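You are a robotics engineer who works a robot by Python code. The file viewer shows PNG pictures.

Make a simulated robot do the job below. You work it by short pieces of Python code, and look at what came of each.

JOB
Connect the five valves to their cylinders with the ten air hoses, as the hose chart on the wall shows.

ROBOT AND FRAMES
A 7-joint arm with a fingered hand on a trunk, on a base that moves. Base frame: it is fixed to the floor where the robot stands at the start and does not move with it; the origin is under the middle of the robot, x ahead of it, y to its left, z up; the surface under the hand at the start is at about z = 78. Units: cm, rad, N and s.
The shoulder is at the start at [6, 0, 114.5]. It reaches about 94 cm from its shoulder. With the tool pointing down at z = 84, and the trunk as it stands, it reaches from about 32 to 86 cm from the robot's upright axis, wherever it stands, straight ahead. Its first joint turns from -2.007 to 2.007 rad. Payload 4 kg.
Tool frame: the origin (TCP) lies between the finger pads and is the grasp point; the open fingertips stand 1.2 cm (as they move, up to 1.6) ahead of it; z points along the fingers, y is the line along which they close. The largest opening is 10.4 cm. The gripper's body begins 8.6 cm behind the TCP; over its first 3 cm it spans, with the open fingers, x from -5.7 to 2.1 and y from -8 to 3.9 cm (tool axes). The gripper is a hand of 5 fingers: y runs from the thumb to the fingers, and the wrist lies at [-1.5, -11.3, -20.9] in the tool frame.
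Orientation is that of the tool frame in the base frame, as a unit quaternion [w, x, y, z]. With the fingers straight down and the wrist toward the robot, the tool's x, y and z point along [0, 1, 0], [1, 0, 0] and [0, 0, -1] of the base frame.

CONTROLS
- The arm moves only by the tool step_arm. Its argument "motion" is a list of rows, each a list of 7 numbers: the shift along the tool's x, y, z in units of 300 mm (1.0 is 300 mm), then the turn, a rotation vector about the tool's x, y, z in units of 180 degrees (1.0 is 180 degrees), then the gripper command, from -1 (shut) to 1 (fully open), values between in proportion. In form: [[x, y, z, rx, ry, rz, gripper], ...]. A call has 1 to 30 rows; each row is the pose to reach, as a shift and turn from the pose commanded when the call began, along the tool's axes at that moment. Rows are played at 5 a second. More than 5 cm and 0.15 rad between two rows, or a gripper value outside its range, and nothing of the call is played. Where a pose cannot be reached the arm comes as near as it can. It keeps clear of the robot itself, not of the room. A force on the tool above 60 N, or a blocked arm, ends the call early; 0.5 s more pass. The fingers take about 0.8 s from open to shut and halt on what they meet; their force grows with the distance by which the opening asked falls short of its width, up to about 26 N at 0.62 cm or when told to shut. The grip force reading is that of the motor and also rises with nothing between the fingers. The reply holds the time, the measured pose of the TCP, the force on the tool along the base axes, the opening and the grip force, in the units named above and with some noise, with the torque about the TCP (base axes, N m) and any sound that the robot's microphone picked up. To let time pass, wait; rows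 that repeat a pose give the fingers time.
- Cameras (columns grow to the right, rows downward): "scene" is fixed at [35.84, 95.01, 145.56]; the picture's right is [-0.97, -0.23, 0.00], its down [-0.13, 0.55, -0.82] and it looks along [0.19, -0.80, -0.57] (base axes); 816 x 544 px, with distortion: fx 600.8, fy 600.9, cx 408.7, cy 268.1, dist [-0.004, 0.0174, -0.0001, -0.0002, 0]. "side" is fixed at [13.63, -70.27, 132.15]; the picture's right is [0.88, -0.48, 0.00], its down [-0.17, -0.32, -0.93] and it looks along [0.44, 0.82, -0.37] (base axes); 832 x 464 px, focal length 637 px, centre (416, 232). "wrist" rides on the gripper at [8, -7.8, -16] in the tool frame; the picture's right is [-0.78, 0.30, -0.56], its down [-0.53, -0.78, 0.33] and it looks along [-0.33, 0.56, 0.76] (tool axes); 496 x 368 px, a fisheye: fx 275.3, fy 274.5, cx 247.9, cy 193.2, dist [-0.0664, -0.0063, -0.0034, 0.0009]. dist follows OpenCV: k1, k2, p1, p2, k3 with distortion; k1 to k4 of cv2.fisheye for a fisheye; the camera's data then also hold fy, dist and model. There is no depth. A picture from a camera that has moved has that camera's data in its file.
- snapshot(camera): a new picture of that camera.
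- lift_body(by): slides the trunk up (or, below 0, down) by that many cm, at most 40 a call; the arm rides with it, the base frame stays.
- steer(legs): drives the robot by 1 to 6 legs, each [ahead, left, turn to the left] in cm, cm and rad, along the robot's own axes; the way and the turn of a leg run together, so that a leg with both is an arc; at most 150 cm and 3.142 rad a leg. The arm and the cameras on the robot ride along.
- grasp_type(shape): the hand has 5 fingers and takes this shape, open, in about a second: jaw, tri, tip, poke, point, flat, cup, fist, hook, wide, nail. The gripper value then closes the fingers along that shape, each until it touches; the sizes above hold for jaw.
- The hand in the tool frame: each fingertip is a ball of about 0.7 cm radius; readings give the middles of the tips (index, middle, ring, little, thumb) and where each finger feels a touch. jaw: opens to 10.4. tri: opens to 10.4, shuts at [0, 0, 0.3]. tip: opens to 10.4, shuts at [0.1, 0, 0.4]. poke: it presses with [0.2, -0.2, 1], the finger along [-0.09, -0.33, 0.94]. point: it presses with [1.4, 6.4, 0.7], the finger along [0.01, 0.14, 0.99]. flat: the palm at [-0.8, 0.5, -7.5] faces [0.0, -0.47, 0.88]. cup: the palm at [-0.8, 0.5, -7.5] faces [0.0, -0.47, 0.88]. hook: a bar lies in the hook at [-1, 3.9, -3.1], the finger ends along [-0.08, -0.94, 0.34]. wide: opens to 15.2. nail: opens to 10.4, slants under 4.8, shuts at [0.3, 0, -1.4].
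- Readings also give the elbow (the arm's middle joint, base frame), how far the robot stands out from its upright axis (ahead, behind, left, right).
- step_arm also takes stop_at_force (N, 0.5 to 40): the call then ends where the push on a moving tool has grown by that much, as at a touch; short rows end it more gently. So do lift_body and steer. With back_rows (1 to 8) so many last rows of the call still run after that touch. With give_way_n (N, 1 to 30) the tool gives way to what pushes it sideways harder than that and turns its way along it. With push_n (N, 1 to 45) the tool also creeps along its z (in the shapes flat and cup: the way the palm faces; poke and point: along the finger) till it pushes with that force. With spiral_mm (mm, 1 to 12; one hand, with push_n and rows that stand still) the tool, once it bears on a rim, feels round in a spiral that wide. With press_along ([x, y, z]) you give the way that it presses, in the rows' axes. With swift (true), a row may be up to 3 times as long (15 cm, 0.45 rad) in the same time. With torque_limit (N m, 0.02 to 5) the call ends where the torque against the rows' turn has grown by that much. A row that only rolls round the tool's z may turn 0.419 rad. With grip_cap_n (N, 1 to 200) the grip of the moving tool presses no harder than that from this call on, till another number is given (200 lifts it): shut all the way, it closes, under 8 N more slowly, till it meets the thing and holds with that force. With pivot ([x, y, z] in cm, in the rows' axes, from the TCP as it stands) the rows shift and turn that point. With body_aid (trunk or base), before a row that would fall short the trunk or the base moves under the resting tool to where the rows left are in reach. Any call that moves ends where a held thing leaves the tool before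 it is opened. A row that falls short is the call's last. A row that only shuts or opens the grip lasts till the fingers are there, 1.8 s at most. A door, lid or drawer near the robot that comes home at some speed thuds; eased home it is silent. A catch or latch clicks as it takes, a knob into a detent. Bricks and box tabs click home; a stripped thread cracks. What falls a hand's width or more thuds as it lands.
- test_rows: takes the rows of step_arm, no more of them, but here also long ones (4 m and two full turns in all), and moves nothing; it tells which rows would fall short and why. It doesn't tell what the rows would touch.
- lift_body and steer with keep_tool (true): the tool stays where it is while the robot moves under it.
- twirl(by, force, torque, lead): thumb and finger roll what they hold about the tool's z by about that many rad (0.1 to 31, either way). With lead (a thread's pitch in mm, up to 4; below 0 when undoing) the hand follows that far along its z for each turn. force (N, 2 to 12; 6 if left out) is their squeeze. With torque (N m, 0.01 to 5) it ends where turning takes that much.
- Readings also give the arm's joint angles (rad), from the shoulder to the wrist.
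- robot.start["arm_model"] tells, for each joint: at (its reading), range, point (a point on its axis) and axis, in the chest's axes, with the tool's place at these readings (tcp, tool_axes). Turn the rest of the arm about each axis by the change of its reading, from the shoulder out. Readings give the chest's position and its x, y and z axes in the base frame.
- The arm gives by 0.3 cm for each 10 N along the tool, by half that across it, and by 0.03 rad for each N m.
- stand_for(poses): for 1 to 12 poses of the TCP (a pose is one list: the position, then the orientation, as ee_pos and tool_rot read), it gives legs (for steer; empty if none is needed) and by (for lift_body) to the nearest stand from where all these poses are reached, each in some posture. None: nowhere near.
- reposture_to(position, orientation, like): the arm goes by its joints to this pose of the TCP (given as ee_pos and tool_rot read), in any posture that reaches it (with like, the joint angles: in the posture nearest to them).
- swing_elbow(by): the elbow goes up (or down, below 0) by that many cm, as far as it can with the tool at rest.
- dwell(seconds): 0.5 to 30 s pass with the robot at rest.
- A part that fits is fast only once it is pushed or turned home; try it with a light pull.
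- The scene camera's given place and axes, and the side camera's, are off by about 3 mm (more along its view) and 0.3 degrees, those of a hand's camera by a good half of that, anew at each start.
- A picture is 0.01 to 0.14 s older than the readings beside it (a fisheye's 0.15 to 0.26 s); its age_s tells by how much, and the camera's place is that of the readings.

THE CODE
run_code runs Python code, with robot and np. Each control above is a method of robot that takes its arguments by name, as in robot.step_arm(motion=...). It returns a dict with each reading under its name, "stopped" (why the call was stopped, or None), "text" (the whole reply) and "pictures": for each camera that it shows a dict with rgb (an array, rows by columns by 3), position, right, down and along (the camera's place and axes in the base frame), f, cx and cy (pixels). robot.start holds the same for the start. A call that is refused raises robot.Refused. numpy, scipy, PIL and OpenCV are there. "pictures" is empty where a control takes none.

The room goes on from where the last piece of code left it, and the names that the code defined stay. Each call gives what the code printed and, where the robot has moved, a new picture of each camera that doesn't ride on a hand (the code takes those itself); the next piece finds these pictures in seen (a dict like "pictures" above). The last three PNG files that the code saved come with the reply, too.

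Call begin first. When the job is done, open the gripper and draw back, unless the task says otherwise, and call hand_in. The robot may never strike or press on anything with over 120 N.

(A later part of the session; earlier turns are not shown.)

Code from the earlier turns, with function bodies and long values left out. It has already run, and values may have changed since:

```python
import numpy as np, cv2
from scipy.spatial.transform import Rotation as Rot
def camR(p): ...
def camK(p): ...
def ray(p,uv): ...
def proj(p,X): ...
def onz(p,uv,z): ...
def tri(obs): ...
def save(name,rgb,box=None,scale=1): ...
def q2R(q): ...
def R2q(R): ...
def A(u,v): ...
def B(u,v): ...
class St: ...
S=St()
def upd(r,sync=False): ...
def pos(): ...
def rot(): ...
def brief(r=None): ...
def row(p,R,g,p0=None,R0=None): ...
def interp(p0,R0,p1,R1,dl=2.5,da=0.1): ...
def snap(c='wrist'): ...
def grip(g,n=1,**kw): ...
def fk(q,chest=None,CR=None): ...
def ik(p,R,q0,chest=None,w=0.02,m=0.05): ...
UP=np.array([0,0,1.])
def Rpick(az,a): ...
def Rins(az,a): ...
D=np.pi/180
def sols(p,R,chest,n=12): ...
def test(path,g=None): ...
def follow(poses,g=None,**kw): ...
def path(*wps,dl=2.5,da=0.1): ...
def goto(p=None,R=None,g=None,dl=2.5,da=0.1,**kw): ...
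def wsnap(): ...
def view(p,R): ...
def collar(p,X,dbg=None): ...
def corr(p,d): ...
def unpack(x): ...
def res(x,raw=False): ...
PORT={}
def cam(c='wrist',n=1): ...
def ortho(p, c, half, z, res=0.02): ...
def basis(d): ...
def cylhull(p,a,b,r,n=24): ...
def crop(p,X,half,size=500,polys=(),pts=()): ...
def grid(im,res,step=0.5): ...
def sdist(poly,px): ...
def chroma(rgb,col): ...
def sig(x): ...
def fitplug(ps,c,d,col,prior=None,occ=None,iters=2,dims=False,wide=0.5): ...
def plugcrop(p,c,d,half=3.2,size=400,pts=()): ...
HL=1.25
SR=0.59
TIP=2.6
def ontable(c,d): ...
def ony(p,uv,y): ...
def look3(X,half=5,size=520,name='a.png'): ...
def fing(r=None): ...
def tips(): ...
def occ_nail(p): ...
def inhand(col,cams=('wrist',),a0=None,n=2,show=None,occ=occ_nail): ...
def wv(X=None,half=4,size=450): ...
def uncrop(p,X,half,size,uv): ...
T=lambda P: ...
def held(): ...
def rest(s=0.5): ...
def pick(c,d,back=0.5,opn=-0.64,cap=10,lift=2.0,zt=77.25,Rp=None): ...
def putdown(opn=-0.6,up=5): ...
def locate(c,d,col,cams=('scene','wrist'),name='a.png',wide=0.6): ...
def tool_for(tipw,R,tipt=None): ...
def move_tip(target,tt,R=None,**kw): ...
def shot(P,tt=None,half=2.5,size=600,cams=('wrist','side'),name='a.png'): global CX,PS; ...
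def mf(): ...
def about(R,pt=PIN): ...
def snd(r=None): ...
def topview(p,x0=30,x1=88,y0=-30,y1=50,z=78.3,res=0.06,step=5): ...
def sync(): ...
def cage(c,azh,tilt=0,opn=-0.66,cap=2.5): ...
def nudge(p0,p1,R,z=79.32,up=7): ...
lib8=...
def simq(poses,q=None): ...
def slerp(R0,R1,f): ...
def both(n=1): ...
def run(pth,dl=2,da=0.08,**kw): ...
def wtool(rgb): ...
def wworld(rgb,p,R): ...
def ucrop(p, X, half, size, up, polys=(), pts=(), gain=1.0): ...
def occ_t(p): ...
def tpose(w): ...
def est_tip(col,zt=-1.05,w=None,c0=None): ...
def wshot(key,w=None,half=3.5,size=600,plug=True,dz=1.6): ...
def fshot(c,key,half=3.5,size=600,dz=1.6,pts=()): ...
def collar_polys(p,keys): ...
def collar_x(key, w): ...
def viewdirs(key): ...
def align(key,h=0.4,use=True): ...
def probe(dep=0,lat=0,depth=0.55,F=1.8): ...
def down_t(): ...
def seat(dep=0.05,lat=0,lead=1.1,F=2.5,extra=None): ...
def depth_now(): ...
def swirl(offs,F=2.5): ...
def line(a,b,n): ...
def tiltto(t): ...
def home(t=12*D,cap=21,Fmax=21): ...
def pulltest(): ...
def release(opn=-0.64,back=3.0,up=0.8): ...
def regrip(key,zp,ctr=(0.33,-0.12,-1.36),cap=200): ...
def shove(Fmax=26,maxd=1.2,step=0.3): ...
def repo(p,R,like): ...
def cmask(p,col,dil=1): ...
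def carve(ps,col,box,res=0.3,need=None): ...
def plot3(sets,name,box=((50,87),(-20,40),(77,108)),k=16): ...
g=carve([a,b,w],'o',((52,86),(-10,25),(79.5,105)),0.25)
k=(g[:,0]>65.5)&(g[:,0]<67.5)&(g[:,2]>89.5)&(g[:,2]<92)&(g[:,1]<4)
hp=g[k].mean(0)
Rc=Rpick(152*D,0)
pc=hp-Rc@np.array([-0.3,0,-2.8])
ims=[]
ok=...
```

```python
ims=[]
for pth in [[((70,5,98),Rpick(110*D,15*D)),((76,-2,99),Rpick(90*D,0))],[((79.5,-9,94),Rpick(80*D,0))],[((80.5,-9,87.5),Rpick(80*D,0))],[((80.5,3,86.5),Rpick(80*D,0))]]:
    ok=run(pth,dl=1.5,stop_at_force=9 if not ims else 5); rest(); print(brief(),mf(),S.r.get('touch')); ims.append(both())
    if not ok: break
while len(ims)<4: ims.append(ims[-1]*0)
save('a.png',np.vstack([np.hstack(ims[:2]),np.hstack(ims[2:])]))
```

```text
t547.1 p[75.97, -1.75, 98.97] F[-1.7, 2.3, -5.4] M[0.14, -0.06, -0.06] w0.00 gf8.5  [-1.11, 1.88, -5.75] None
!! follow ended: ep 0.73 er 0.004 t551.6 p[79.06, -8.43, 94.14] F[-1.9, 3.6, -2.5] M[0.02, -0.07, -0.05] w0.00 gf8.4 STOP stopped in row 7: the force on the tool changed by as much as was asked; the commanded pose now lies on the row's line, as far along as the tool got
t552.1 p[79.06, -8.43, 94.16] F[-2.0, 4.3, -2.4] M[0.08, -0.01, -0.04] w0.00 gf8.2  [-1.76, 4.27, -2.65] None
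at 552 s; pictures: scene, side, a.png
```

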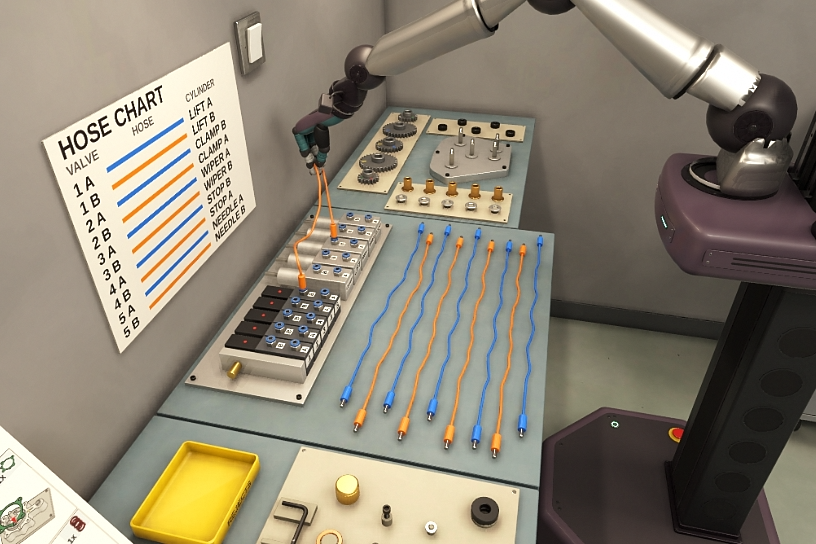

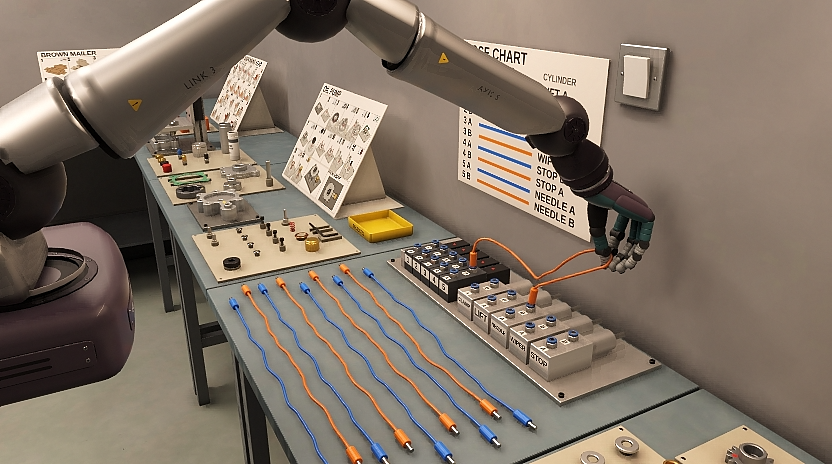

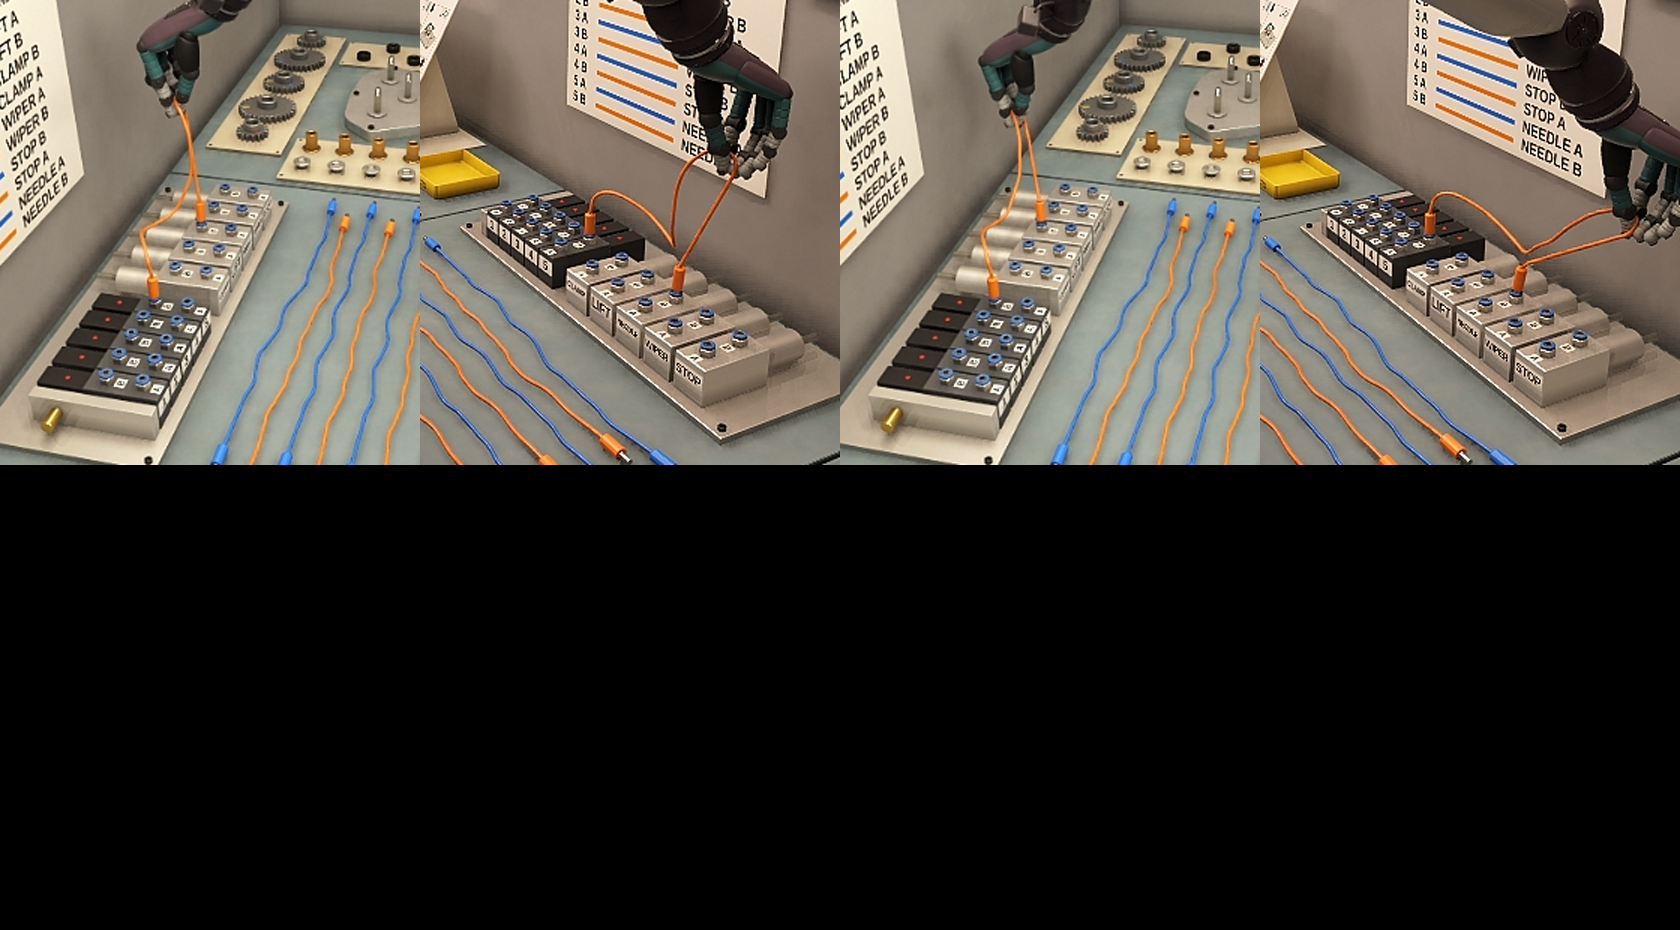

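```python
ims=[]
for pth in [[((79.3,-6,92.5),Rpick(80*D,0))],[((80.5,-5.5,86.5),Rpick(80*D,0))],[((81,1,85.5),Rpick(80*D,0))]]:
    ok=run(pth,dl=1.5,stop_at_force=8 if not ims else 4); rest(); print(brief(),mf(),S.r.get('touch')); ims.append(both())
    if not ok: break
grip(-0.65,3); goto(S.p+[-0.5,0,9],dl=1,stop_at_force=3); rest(1); ims.append(both())
while len(ims)<4: ims.append(ims[-1]*0)
save('a.png',np.vstack([np.hstack(ims[:2]),np.hstack(ims[2:])]))
```

```text
t554.3 p[79.47, -6.18, 92.72] F[0.1, 0.5, 0.0] M[0.02, -0.04, 0.03] w0.00 gf8.0  [0.06, 0.19, 0.35] None
t557.8 p[80.69, -5.73, 86.71] F[0.8, 0.8, 0.3] M[-0.01, 0.03, 0.01] w0.00 gf7.5  [0.27, -0.01, -0.16] None
t561.5 p[81.4, 0.92, 85.6] F[1.3, 0.2, 0.5] M[0.02, 0.01, 0.03] w0.00 gf8.2  [-0.08, -0.34, -0.18] None
at 568 s; pictures: scene, side, a.png
```

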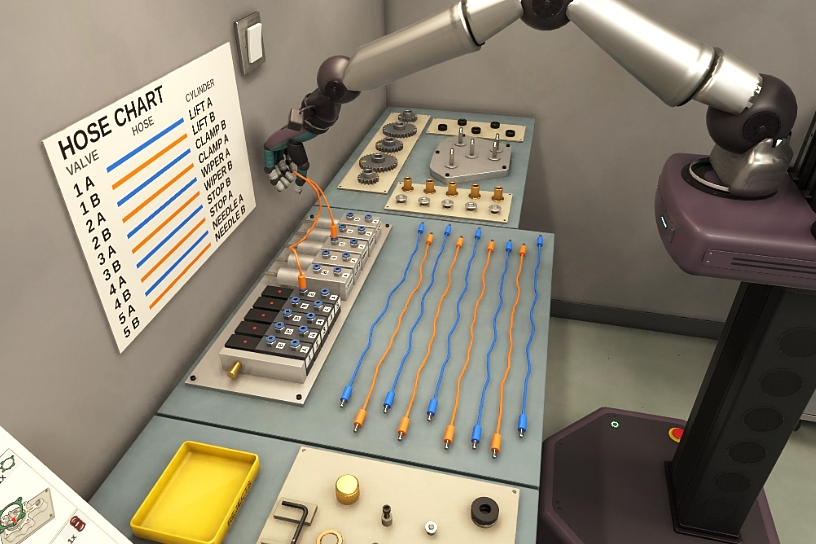

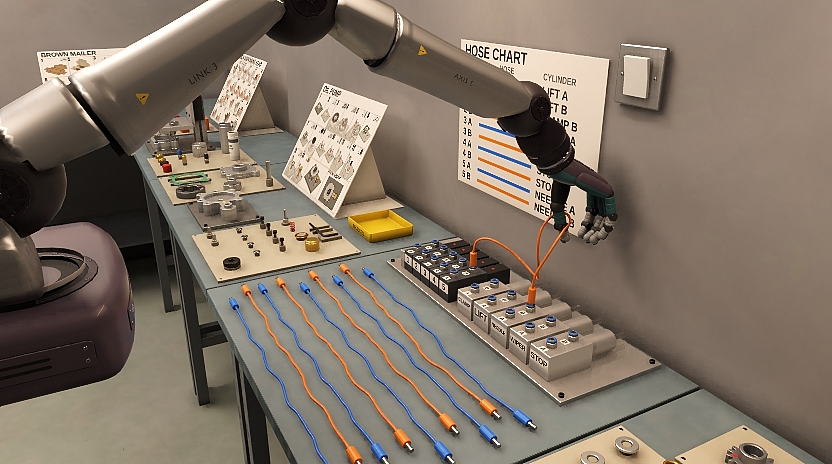

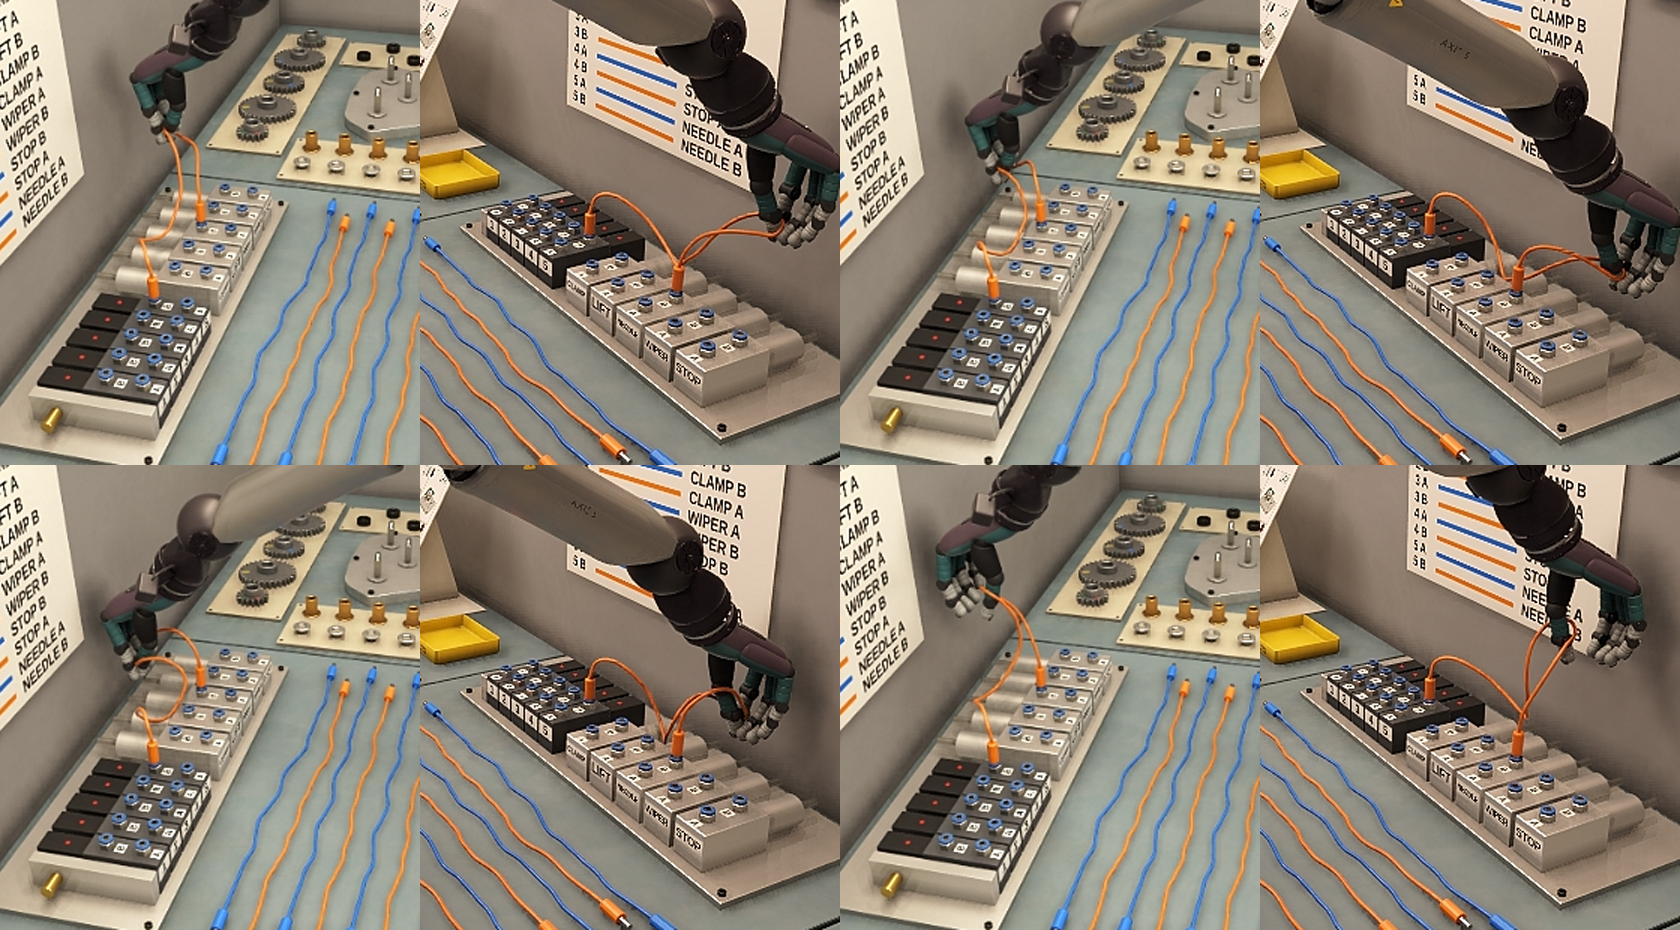

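```python
ims=[]
ok=run([((80.5,-3,88),Rpick(50*D,0)),((81,-6,86),Rpick(10*D,0))],dl=1.5,stop_at_force=4); rest(); ims.append(both())
if ok:
    for i,gv in enumerate([-0.3,0.1,0.5]):
        p=S.p+S.R[:,1]*1.0; S.g=gv; goto(p,dl=0.5); rest()
    ims.append(both()); print(brief(),mf())
    goto(S.p+[0.5,0,5],dl=1,stop_at_force=3); rest(); ims.append(both())
    goto(S.p+[-1,0,5],dl=1,stop_at_force=3); rest(1); ims.append(both()); print(brief(),mf())
while len(ims)<4: ims.append(ims[-1]*0)
save('a.png',np.vstack([np.hstack(ims[:2]),np.hstack(ims[2:])]))
```

```text
REFUSED would fall short: row 2 (row 2: joint 4 at its end (1 is at the shoulder); short by 0.8 cm and 0.157 rad; no clear posture reaches the last pose from here; it does with the base 10.0 cm ahead and 0.0 to the left; it does with the tool turned by [0.087, -0.524, 0.0] rad about the base axes; with body_aid the robot looks for a place from which the rows are in reach)
fingertips at the last pose, as now bent (base frame): [[82.1, -7.7, 85.8], [80.4, -8.0, 85.8], [78.7, -8.3, 86.2], [77.3, -8.8, 87.4], [80.9, -4.5, 85.9]]
at 569 s; pictures: scene, side, a.png
```

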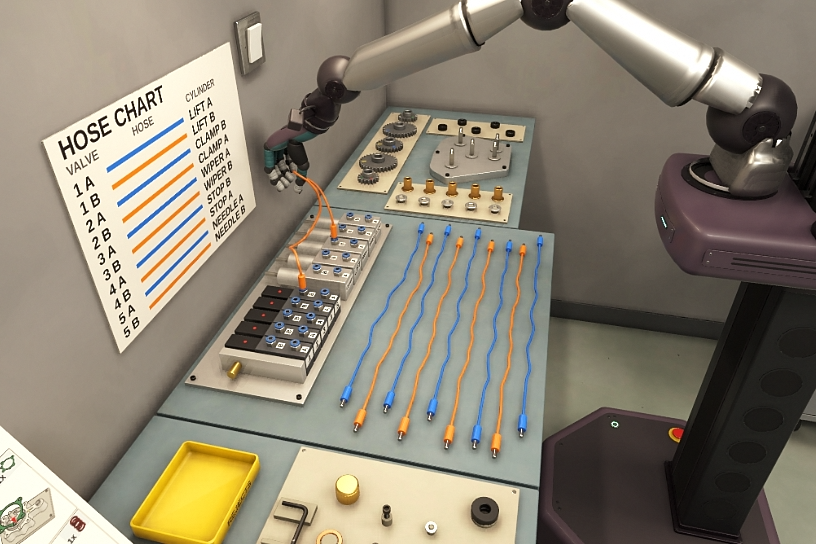

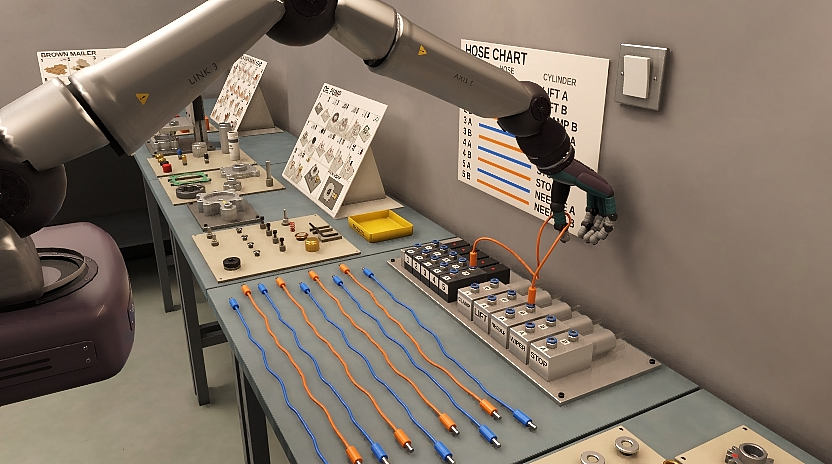

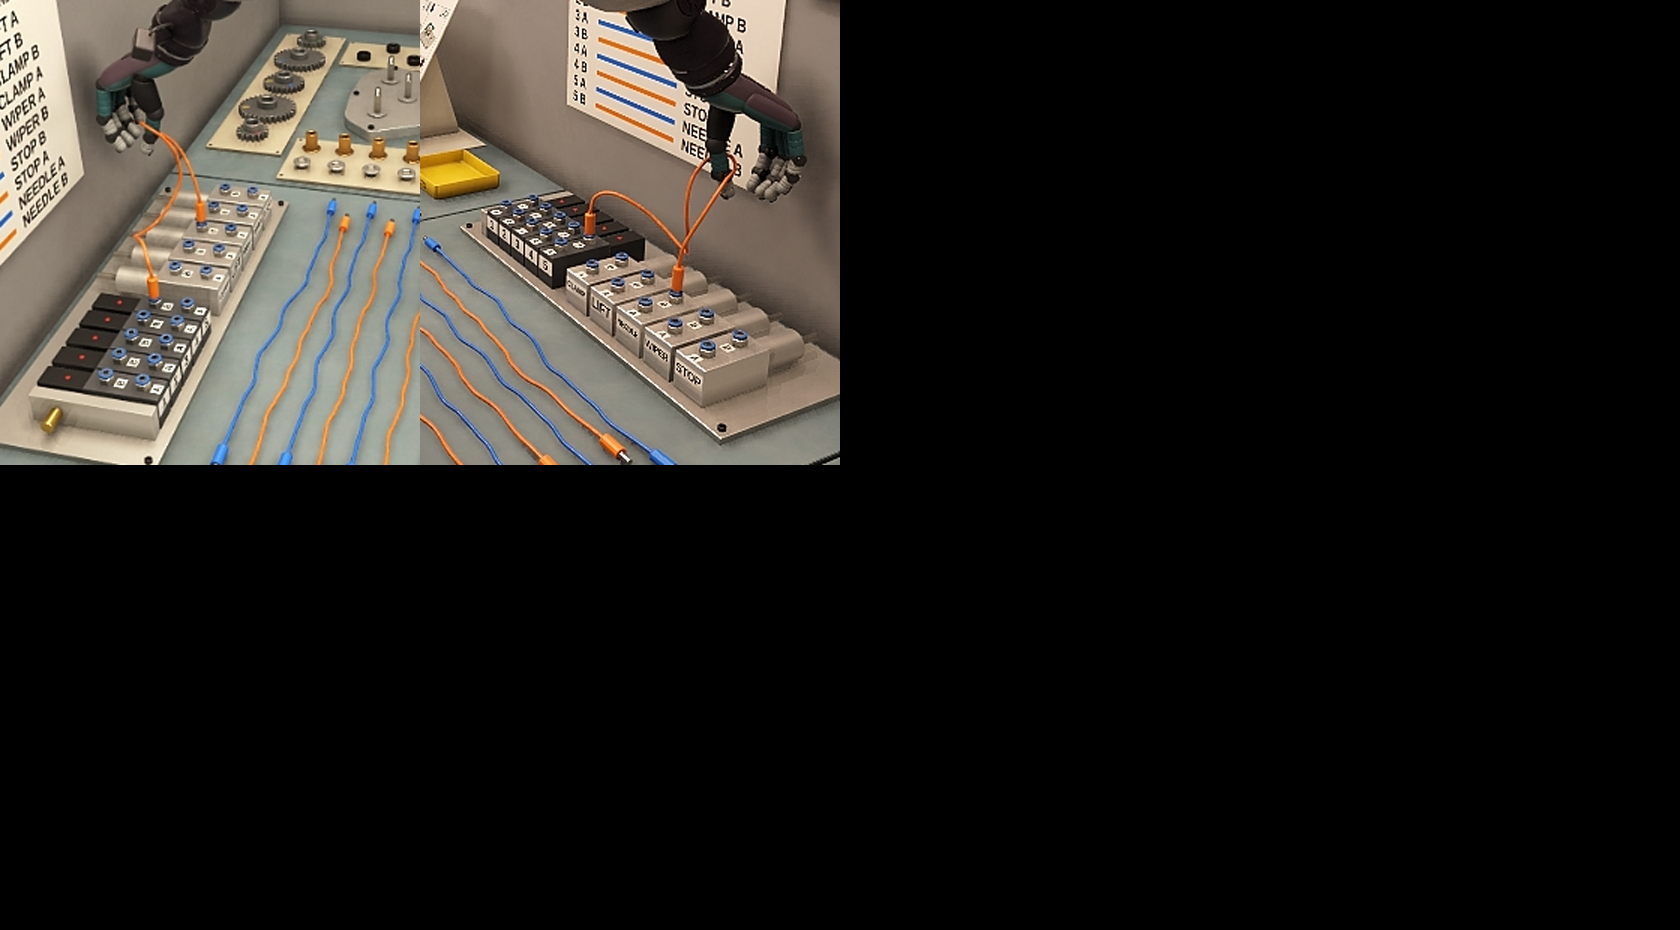

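```python
ims=[]
R2=Rot.from_rotvec([0,12*D,0]).as_matrix()@Rpick(85*D,0)
ok=run([((79.5,0,97),R2)],dl=1,stop_at_force=3); rest(); ims.append(both()); print(brief())
ok=run([((79,0,102),R2)],dl=1,stop_at_force=3); rest(1); ims.append(both()); print(brief())
save('a.png',np.hstack(ims))
```

```text
t571.1 p[79.71, -0.33, 97.21] F[-0.4, 1.0, -2.0] M[-0.01, -0.06, -0.02] w1.81 gf0.1 
t574.6 p[79.12, -0.21, 102.23] F[0.3, 0.7, -0.6] M[0.03, -0.04, 0.0] w1.76 gf0.0
at 575 s; pictures: scene, side, a.png
```

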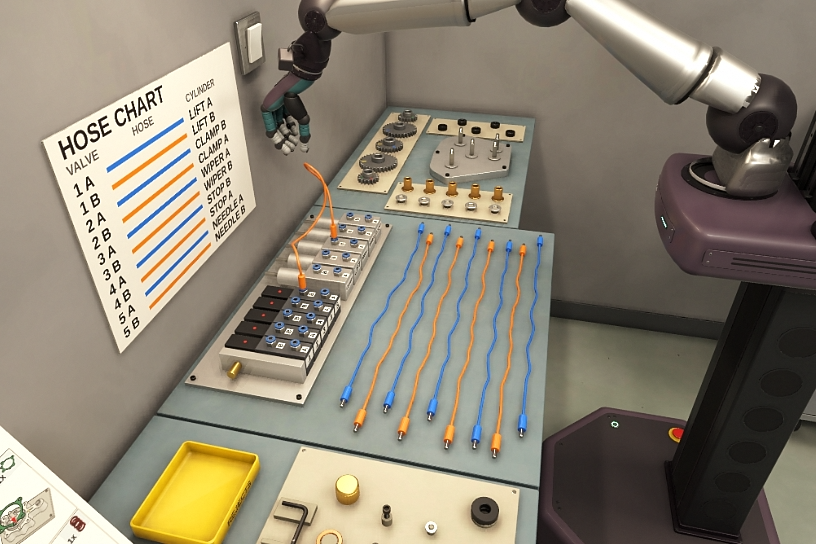

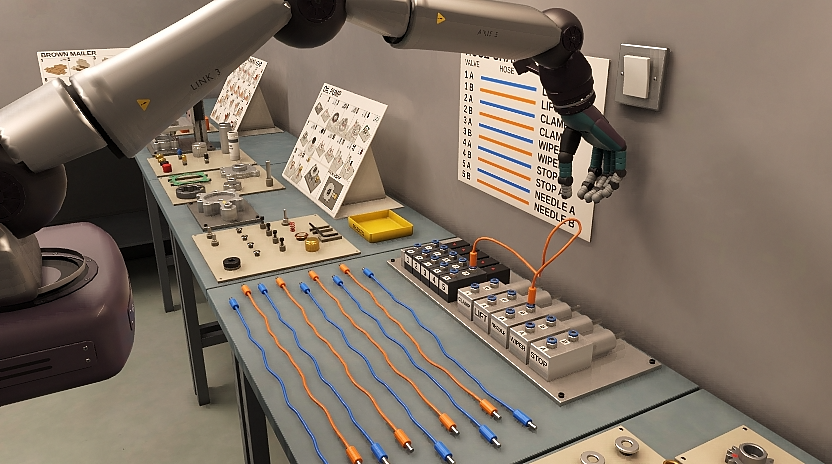

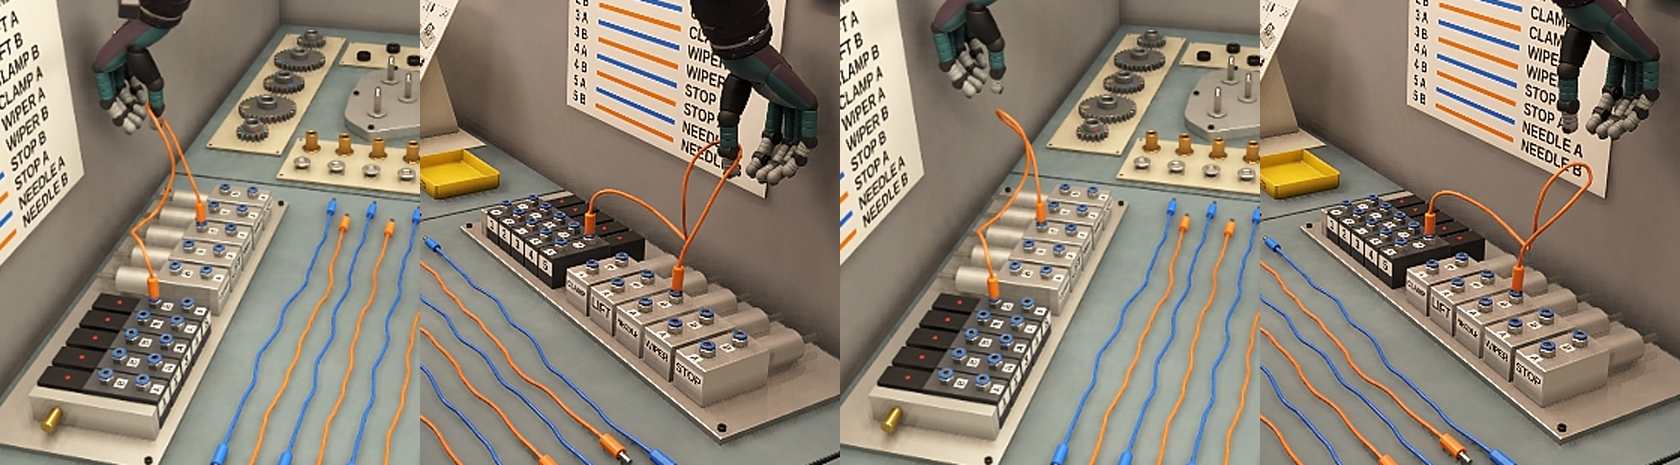

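```python
run([((66,0,106),Rpick(90*D,0)),((55,8,104),Rpick(90*D,0))]); upd(robot.grasp_type(shape='nail')); S.g=1; grip(-0.66,2,grip_cap_n=200); sync()
lib17=r'''
def caps(o=0.0):
    C=[((0.3,-1.25-o,-1.5),(0.3,-3.05-o,-1.45),0.78),((0.3,-3.05-o,-1.45),(0.2,-4.55-o*.7,-4.8),0.9),((0.2,-4.55-o*.7,-4.8),(0,-3.2,-9),1.45),
       ((0.35,0.9+o,-1.35),(0.4,2.65+o,-1.65),0.75),((0.4,2.65+o,-1.65),(0.5,4.0+o*.7,-3.6),0.8),((0.5,4.0+o*.7,-3.6),(0.6,2.9,-7.6),0.9),
       ((-0.9,0.2,-3.0),(-0.9,2.6,-3.2),0.8),((-0.9,2.6,-3.2),(-0.9,2.9,-7.6),0.85),((0,2.5,-8.2),(0,-4,-11.5),1.6)]
    return np.array([np.array(a)+(np.array(b)-a)*f for a,b,r in C for f in np.linspace(0,1,9)]),np.array([r for a,b,r in C for f in range(9)])
def clear(key,az,others,t=13*D,o=0.0,zp=85.9):
    R=Rins(az,t); p=np.array([PORT[key][0],PORT[key][1],zp])-R@np.array([0.33,-0.15,-1.3]); P,r=caps(o); P=p+P@R.T; m=9
    for k in others:
        dr=np.maximum(np.hypot(*(P[:,:2]-PORT[k][:2]).T)-0.59,0); dz=np.maximum(P[:,2]-86.6,0); m=min(m,(np.hypot(dr,dz)-r).min())
    cm=p+R@np.array([8.5,-8.6,-17.1])
    if cm[0]>63.2 and -17.5<cm[1]<40: m=-9
    return m
def order_report(seq,done,azs=range(-65,45,10)):
    done=list(done); print('     ',' '.join('%5d'%a for a in azs))
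    for k in seq:
        print('%-5s'%k,' '.join('%5.1f'%min(clear(k,a*D,done),clear(k,a*D,done,o=0.5)) for a in azs)); done.append(k)
'''
open('lib17.py','w').write(lib17); exec(lib17)
order_report(['4B','SB','SA','3B','WB','2B','1B','LB','5A','NA','4A','3A','WA','CB','2A','CA','1A','LA'],['5B','NB'])
order_report(['5A','NA','4B','SB','SA','4A','3B','WB','3A','WA','2B','CB','CA','2A','1B','LB','1A','LA'],['5B','NB'])
a=cam('scene',2);b=cam('side',2);w=cam(n=2)
g=carve([a,b,w],'o',((62,85),(-10,25),(82,105)),0.25); plot3([(g,'o')],'b.png',((62,87),(-12,26),(80,102)),k=12);
```

```text
-65   -55   -45   -35   -25   -15    -5     5    15    25    35
4B      1.9   1.6   1.1   0.6   0.1  -0.5  -0.9  -0.9  -0.9  -0.9  -9.0
SB      1.0   1.5   2.4   3.2   3.5   3.7   4.2   4.8   5.6   6.0   6.4
SA      0.7   1.3   1.7   2.1   2.3   2.6   2.8   2.9   2.7   2.4   2.0
3B      1.9   1.6   1.1   0.6   0.1  -0.5  -0.9  -0.9  -0.9  -0.9  -9.0
WB     -0.1  -0.7  -0.9  -0.9  -0.9  -0.6  -1.2  -1.1  -0.9  -0.9  -1.2
2B      1.9   1.6   1.1   0.6   0.1  -0.5  -0.9  -0.9  -0.9  -0.9  -9.0
1B      1.9   1.6   1.1   0.6   0.1  -0.5  -0.9  -0.9  -0.9  -0.9  -9.0
LB      2.7   2.7   2.2   1.6   1.0   0.5   0.2  -0.1  -0.6  -0.9  -9.0
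5A     -0.4   0.2   0.7   1.1   1.5   2.1   2.7   2.9   2.7   2.4   2.0
NA     -0.1   0.2   0.9   1.6   2.1   2.5   2.8   2.7   2.2   1.8   1.5
4A     -0.4   0.2   0.7   0.6   0.1  -0.5  -0.9  -0.9  -0.9  -0.9  -0.6
3A     -0.4   0.2   0.7   0.6   0.1  -0.5  -0.9  -0.9  -0.9  -0.9  -1.0
WA     -0.1  -0.7  -0.9  -0.9  -0.9  -0.6   0.0  -0.1  -0.6  -0.9  -1.2
CB     -0.5  -0.6  -0.3  -0.4   0.1   0.5   0.2  -0.1  -0.6  -0.9  -9.0
2A     -0.4   0.2   0.7   0.6   0.1  -0.5  -0.9  -0.9  -0.9  -0.9  -1.0
CA     -0.5  -0.6  -0.3   0.1   0.3   0.6   1.3   2.1   2.2   1.8   1.5
1A      0.7   1.3   1.1   0.6   0.1  -0.5  -0.9  -0.9  -0.9  -0.9  -1.0
LA     -0.1  -0.7  -0.9  -0.9  -0.9  -0.6  -0.0  -0.1  -0.6  -0.9  -1.2
        -65   -55   -45   -35   -25   -15    -5     5    15    25    35
5A      0.7   1.3   1.7   2.1   2.3   2.6   2.8   2.9   2.7   2.4   2.0
NA      0.7   1.3   1.7   2.1   2.3   2.6   2.8   2.9   2.7   2.4   2.0
4B      0.8   0.4   0.1  -0.4  -0.9  -1.2  -1.2  -0.9  -0.9  -0.9  -9.0
SB      1.0   1.5   1.7   2.0   2.9   3.7   4.2   4.4   4.8   5.4   6.2
SA      0.7   1.3   1.7   2.1   2.3   2.6   2.8   2.9   2.7   2.4   2.0
4A      0.7   1.3   1.1   0.6   0.1  -0.5  -0.9  -0.9  -0.9  -0.9  -0.6
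3B      0.8   0.4   0.1  -0.4  -0.9  -1.2  -1.2  -0.9  -0.9  -0.9  -9.0
WB     -0.1  -0.7  -0.9  -0.9  -0.9  -0.7  -1.2  -1.1  -0.9  -0.9  -1.2
3A      0.7   1.3   1.1   0.6   0.1  -0.5  -0.9  -0.9  -0.9  -0.9  -1.0
WA     -0.1  -0.7  -0.9  -0.9  -0.9  -0.6   0.0  -0.1  -0.6  -0.9  -1.2
2B      0.8   0.4   0.1  -0.4  -0.9  -1.2  -1.2  -0.9  -0.9  -0.9  -9.0
CB     -0.5  -0.6  -0.3  -0.4   0.1   0.6   1.1   1.4   1.6   2.2  -9.0
CA     -0.5  -0.6  -0.3   0.1   0.3   0.6   1.3   2.1   2.5   2.4   2.0
2A      0.7   1.3   1.1   0.6   0.1  -0.5  -0.9  -0.9  -0.9  -0.9  -1.0
1B      0.8   0.4   0.1  -0.4  -0.9  -1.2  -1.2  -0.9  -0.9  -0.9  -9.0
LB     -0.1  -0.7  -0.9  -0.9  -0.9  -0.7  -1.2  -1.1  -0.9  -0.9  -9.0
1A      0.7   1.3   1.1   0.6   0.1  -0.5  -0.9  -0.9  -0.9  -0.9  -1.0
LA     -0.1  -0.7  -0.9  -0.9  -0.9  -0.6  -0.0  -0.1  -0.6  -0.9  -1.2
at 582 s; pictures: scene, side, b.png
```

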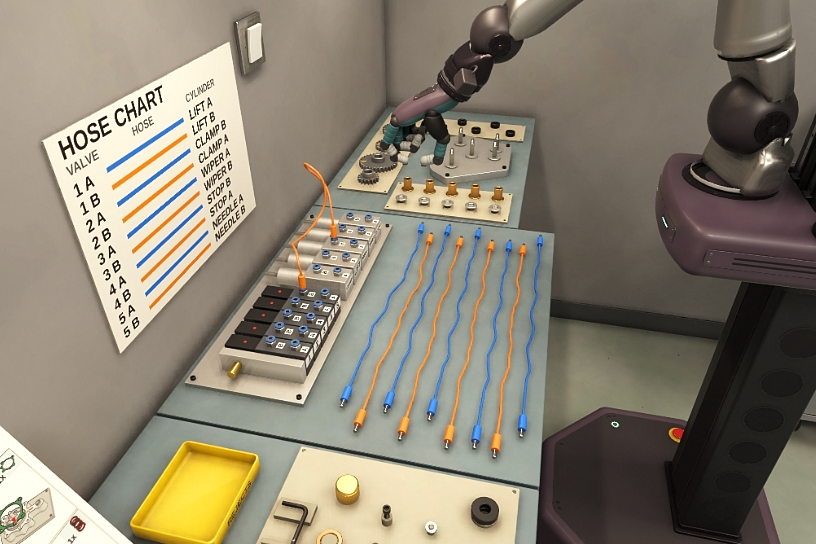

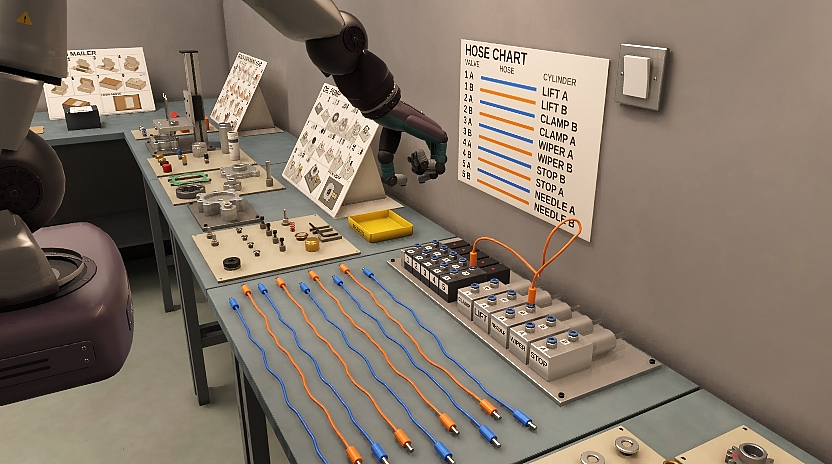

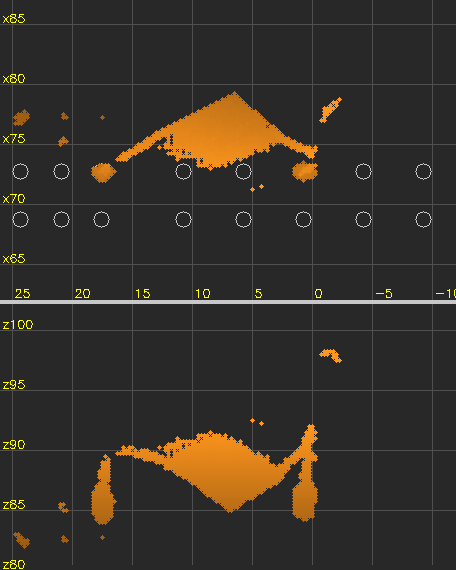

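```python
exec(open('lib8.py').read()) if False else None
open('lib8.py','w').write(lib8)
c,d=locate([58.7,-16.4,78.5],[0.17,-0.98,0],'b',cams=('scene','side'),name=None)
az=np.arctan2(d[1],d[0])
pth=[((55,-8,98),Rpick(20*D,0)),((57,-14,90),Rpick(az+20*D,0)),((c[0],c[1]+2,85),Rpick(az,0))]
print(test([(np.array(p,float),R) for p,R in pth]+[(np.array([c[0],c[1],77.]),Rpick(az,0))])['text'])
ok=run(pth,dl=2.5,da=0.1); sync(); print(brief(),S.r['joint angles'])
if ok: c,d=locate(c,d,'b',cams=('scene','wrist'))
```

```text
plug [ 58.835 -15.901  78.513] [ 0.078 -0.997  0.016] az -86 q 0.12
every row is in reach
fingertips at the last pose, as now bent (base frame): [[57.3, -16.1, 78.3], [59.2, -14.8, 81.7], [59.3, -13.1, 82.5], [59.3, -11.9, 83.2], [60.6, -15.8, 78.5]]
t590.5 p[58.64, -13.74, 85.01] F[0.3, -0.1, 0.1] M[0.02, 0.03, -0.02] w1.79 gf0.0  [-0.101, 1.454, -0.848, 0.742, 0.599, 1.765, 2.62]
plug [ 58.748 -15.98   78.547] [ 0.072 -0.997 -0.013] az -86 q 0.10
at 591 s; pictures: scene, side, a.png
```

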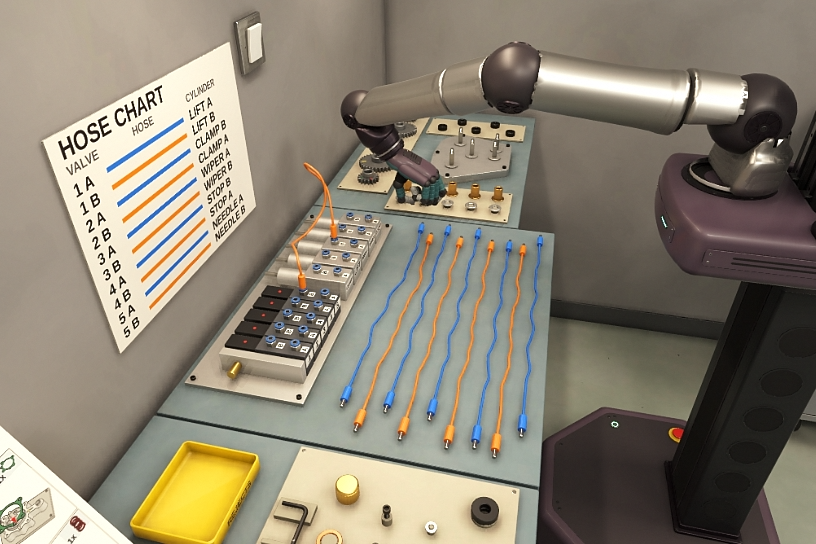

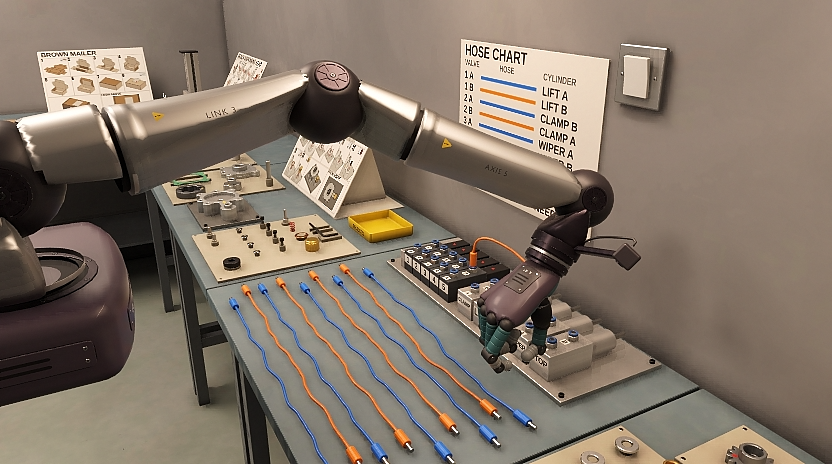

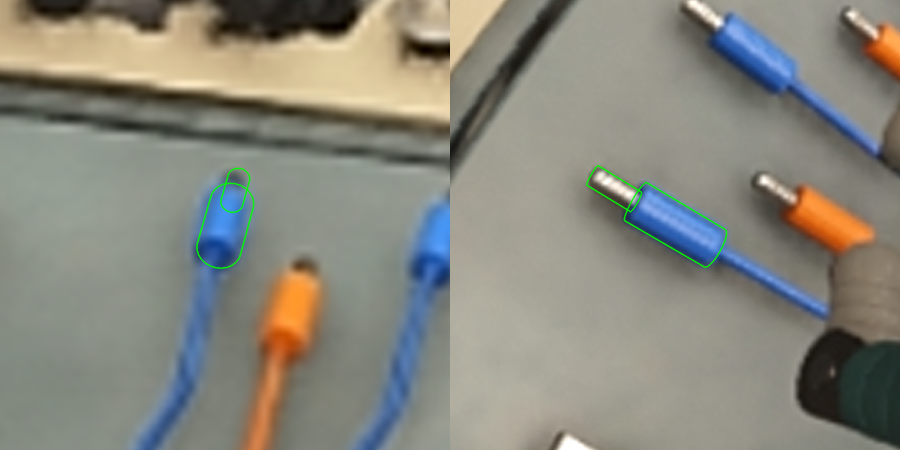

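```python
ok=pick(c,d,back=0.55,opn=-0.66)
def hover(key,az,via=(),t=7*D,h=2.2,dl=2,da=0.08):
    Ri=Rins(az,t); hb=np.array([np.cos(az),np.sin(az),0])
    P=tool_for(PORT[key],Ri)
    ok=run(list(via)+[(P-2.5*hb+[0,0,h+2.5],Ri)],dl=dl,da=da)
    if not ok: return False
    sync(); ok=goto(P+[0,0,h],Ri,dl=1); rest(); print('hover',brief(),fing(),S.r['joint angles']); return ok and held()
if ok:
    R1=S.R; Ri=Rins(35*D,7*D)
    ok=hover('NA',35*D,via=[((58.5,-13,86),R1),((61,-6,94),slerp(R1,Ri,0.55))])
    if ok:
        tt=est_tip('b'); save('a.png',np.hstack([wshot('NA',S.w,size=500,dz=2.5),fshot('scene','NA',size=500,dz=2.5,pts=[pos()+rot()@tt])]))
```

```text
!! follow ended: ep 0.43 er 0.004 t596.0 p[58.75, -14.89, 77.25] F[0.9, -0.9, 0.8] M[0.01, 0.0, -0.02] w1.83 gf0.0 STOP stopped in row 8: the force on the tool changed by as much as was asked; the commanded pose now lies on the row's line, as far along as the tool got
down t596.0 p[58.75, -14.89, 77.25] F[0.9, -0.9, 0.8] M[0.01, 0.0, -0.02] w1.83 gf0.0 STOP stopped in row 8: the force on the tool changed by as much as was asked; the commanded pose now lies on the row's line, as far along as the tool got tips [0.35, 1.58, -1.38] [0.19, -1.71, -1.52] touch [[0.64, 1.15, -0.63], None, None, None, None]
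shut t597.6 p[58.76, -14.89, 77.27] F[1.0, -0.2, -0.1] M[0.02, -0.01, 0.0] w0.74 gf5.2  tips [0.32, 0.98, -1.41] [0.27, -1.29, -1.49] touch [[0.28, 0.48, -1.17], None, None, None, [0.3, -0.66, -1.45]]
up t599.5 p[58.75, -14.98, 79.35] F[0.1, -0.1, -0.5] M[0.0, 0.01, 0.01] w0.66 gf10.4  tips [0.39, 0.9, -1.39] [0.35, -1.26, -1.57] touch [[0.25, 0.5, -1.14], None, None, None, [0.32, -0.69, -1.42]]
hover t607.6 p[69.56, 1.79, 89.55] F[0.3, -0.2, -0.3] M[0.06, 0.03, -0.02] w0.60 gf9.8  tips [0.54, 0.9, -1.38] [0.36, -1.18, -1.54] touch [[0.49, 0.42, -1.17], None, None, None, [0.38, -0.7, -1.37]] [0.26, 1.391, -0.164, 1.08, 1.632, 1.607, 2.318]
tip_t [ 3.522 -0.264 -1.049] d_t [ 0.994 -0.07  -0.085] q 0.22
at 608 s; pictures: scene, side, a.png
```

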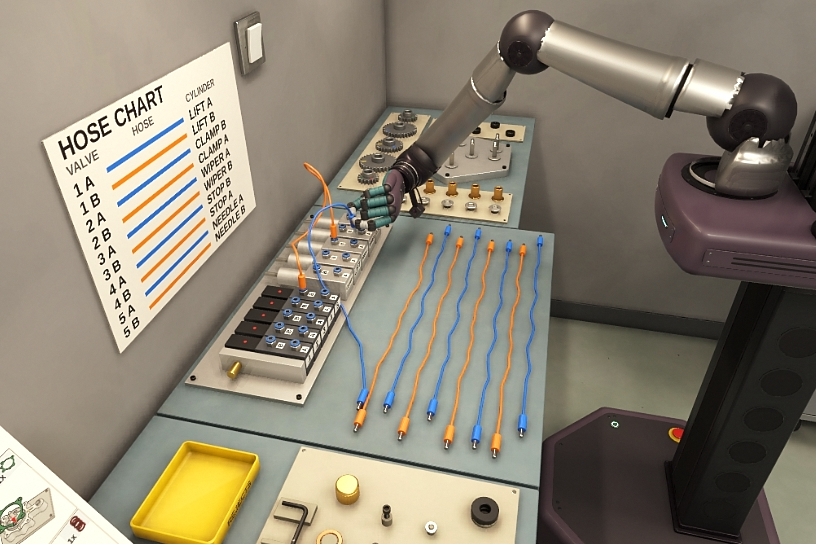

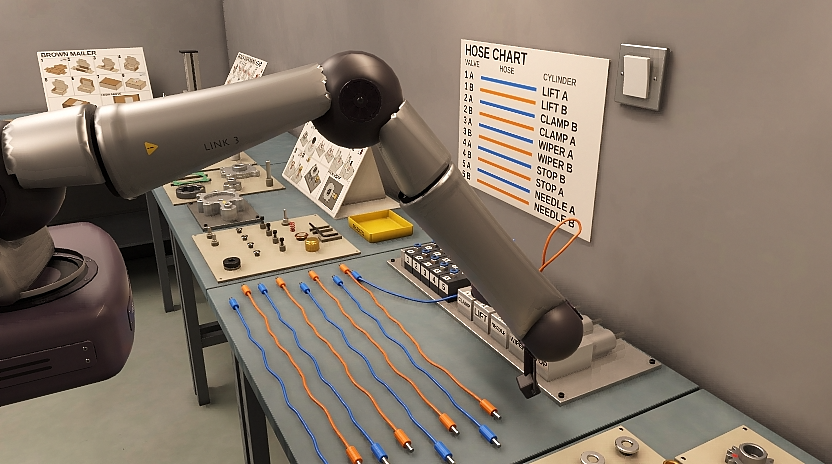

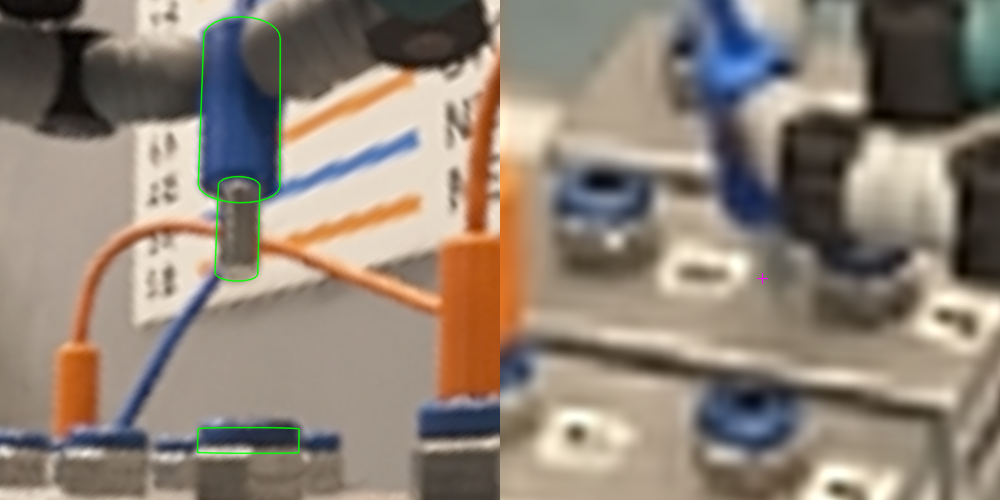

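```python
a=cam('scene',5)
im,inv=ucrop(a,PORT['NA']+[0,0,3.2],2.5,600,UP,pts=[pos()+rot()@tt])
for zt in (-1.3,-1.55):
    t_=est_tip('b',zt,w=S.w)
p=wtool(S.w['rgb'])
c_,d_,q=fitplug([p],S.ih[0],S.ih[1],'b',lambda c,d:np.array([((c+d*(0.35-c[0])/d[0])[1]+0.17)/0.05,((c+d*(0.35-c[0])/d[0])[2]+1.22)/0.03]),occ_t,iters=3); print('free',c_+TIP*d_,d_,q)
P,R=tpose(S.w); c,d=P+R@S.ih[0],R@S.ih[1]
im2,_=ucrop(a,PORT['NA']+[0,0,3.2],2.5,600,UP,[cylhull(a,c-HL*d,c+HL*d,SR),cylhull(a,c+HL*d,c+TIP*d,0.3)])
save('a.png',np.hstack([im,im2]))
```

```text
tip_t [ 3.604 -0.405 -1.298] d_t [ 0.99  -0.088 -0.112] q 0.21
tip_t [ 3.683 -0.54  -1.547] d_t [ 0.985 -0.103 -0.14 ] q 0.21
free [ 3.304  0.332 -0.036] [0.921 0.181 0.344] 0.2181681659743819
at 608 s; pictures: a.png
```

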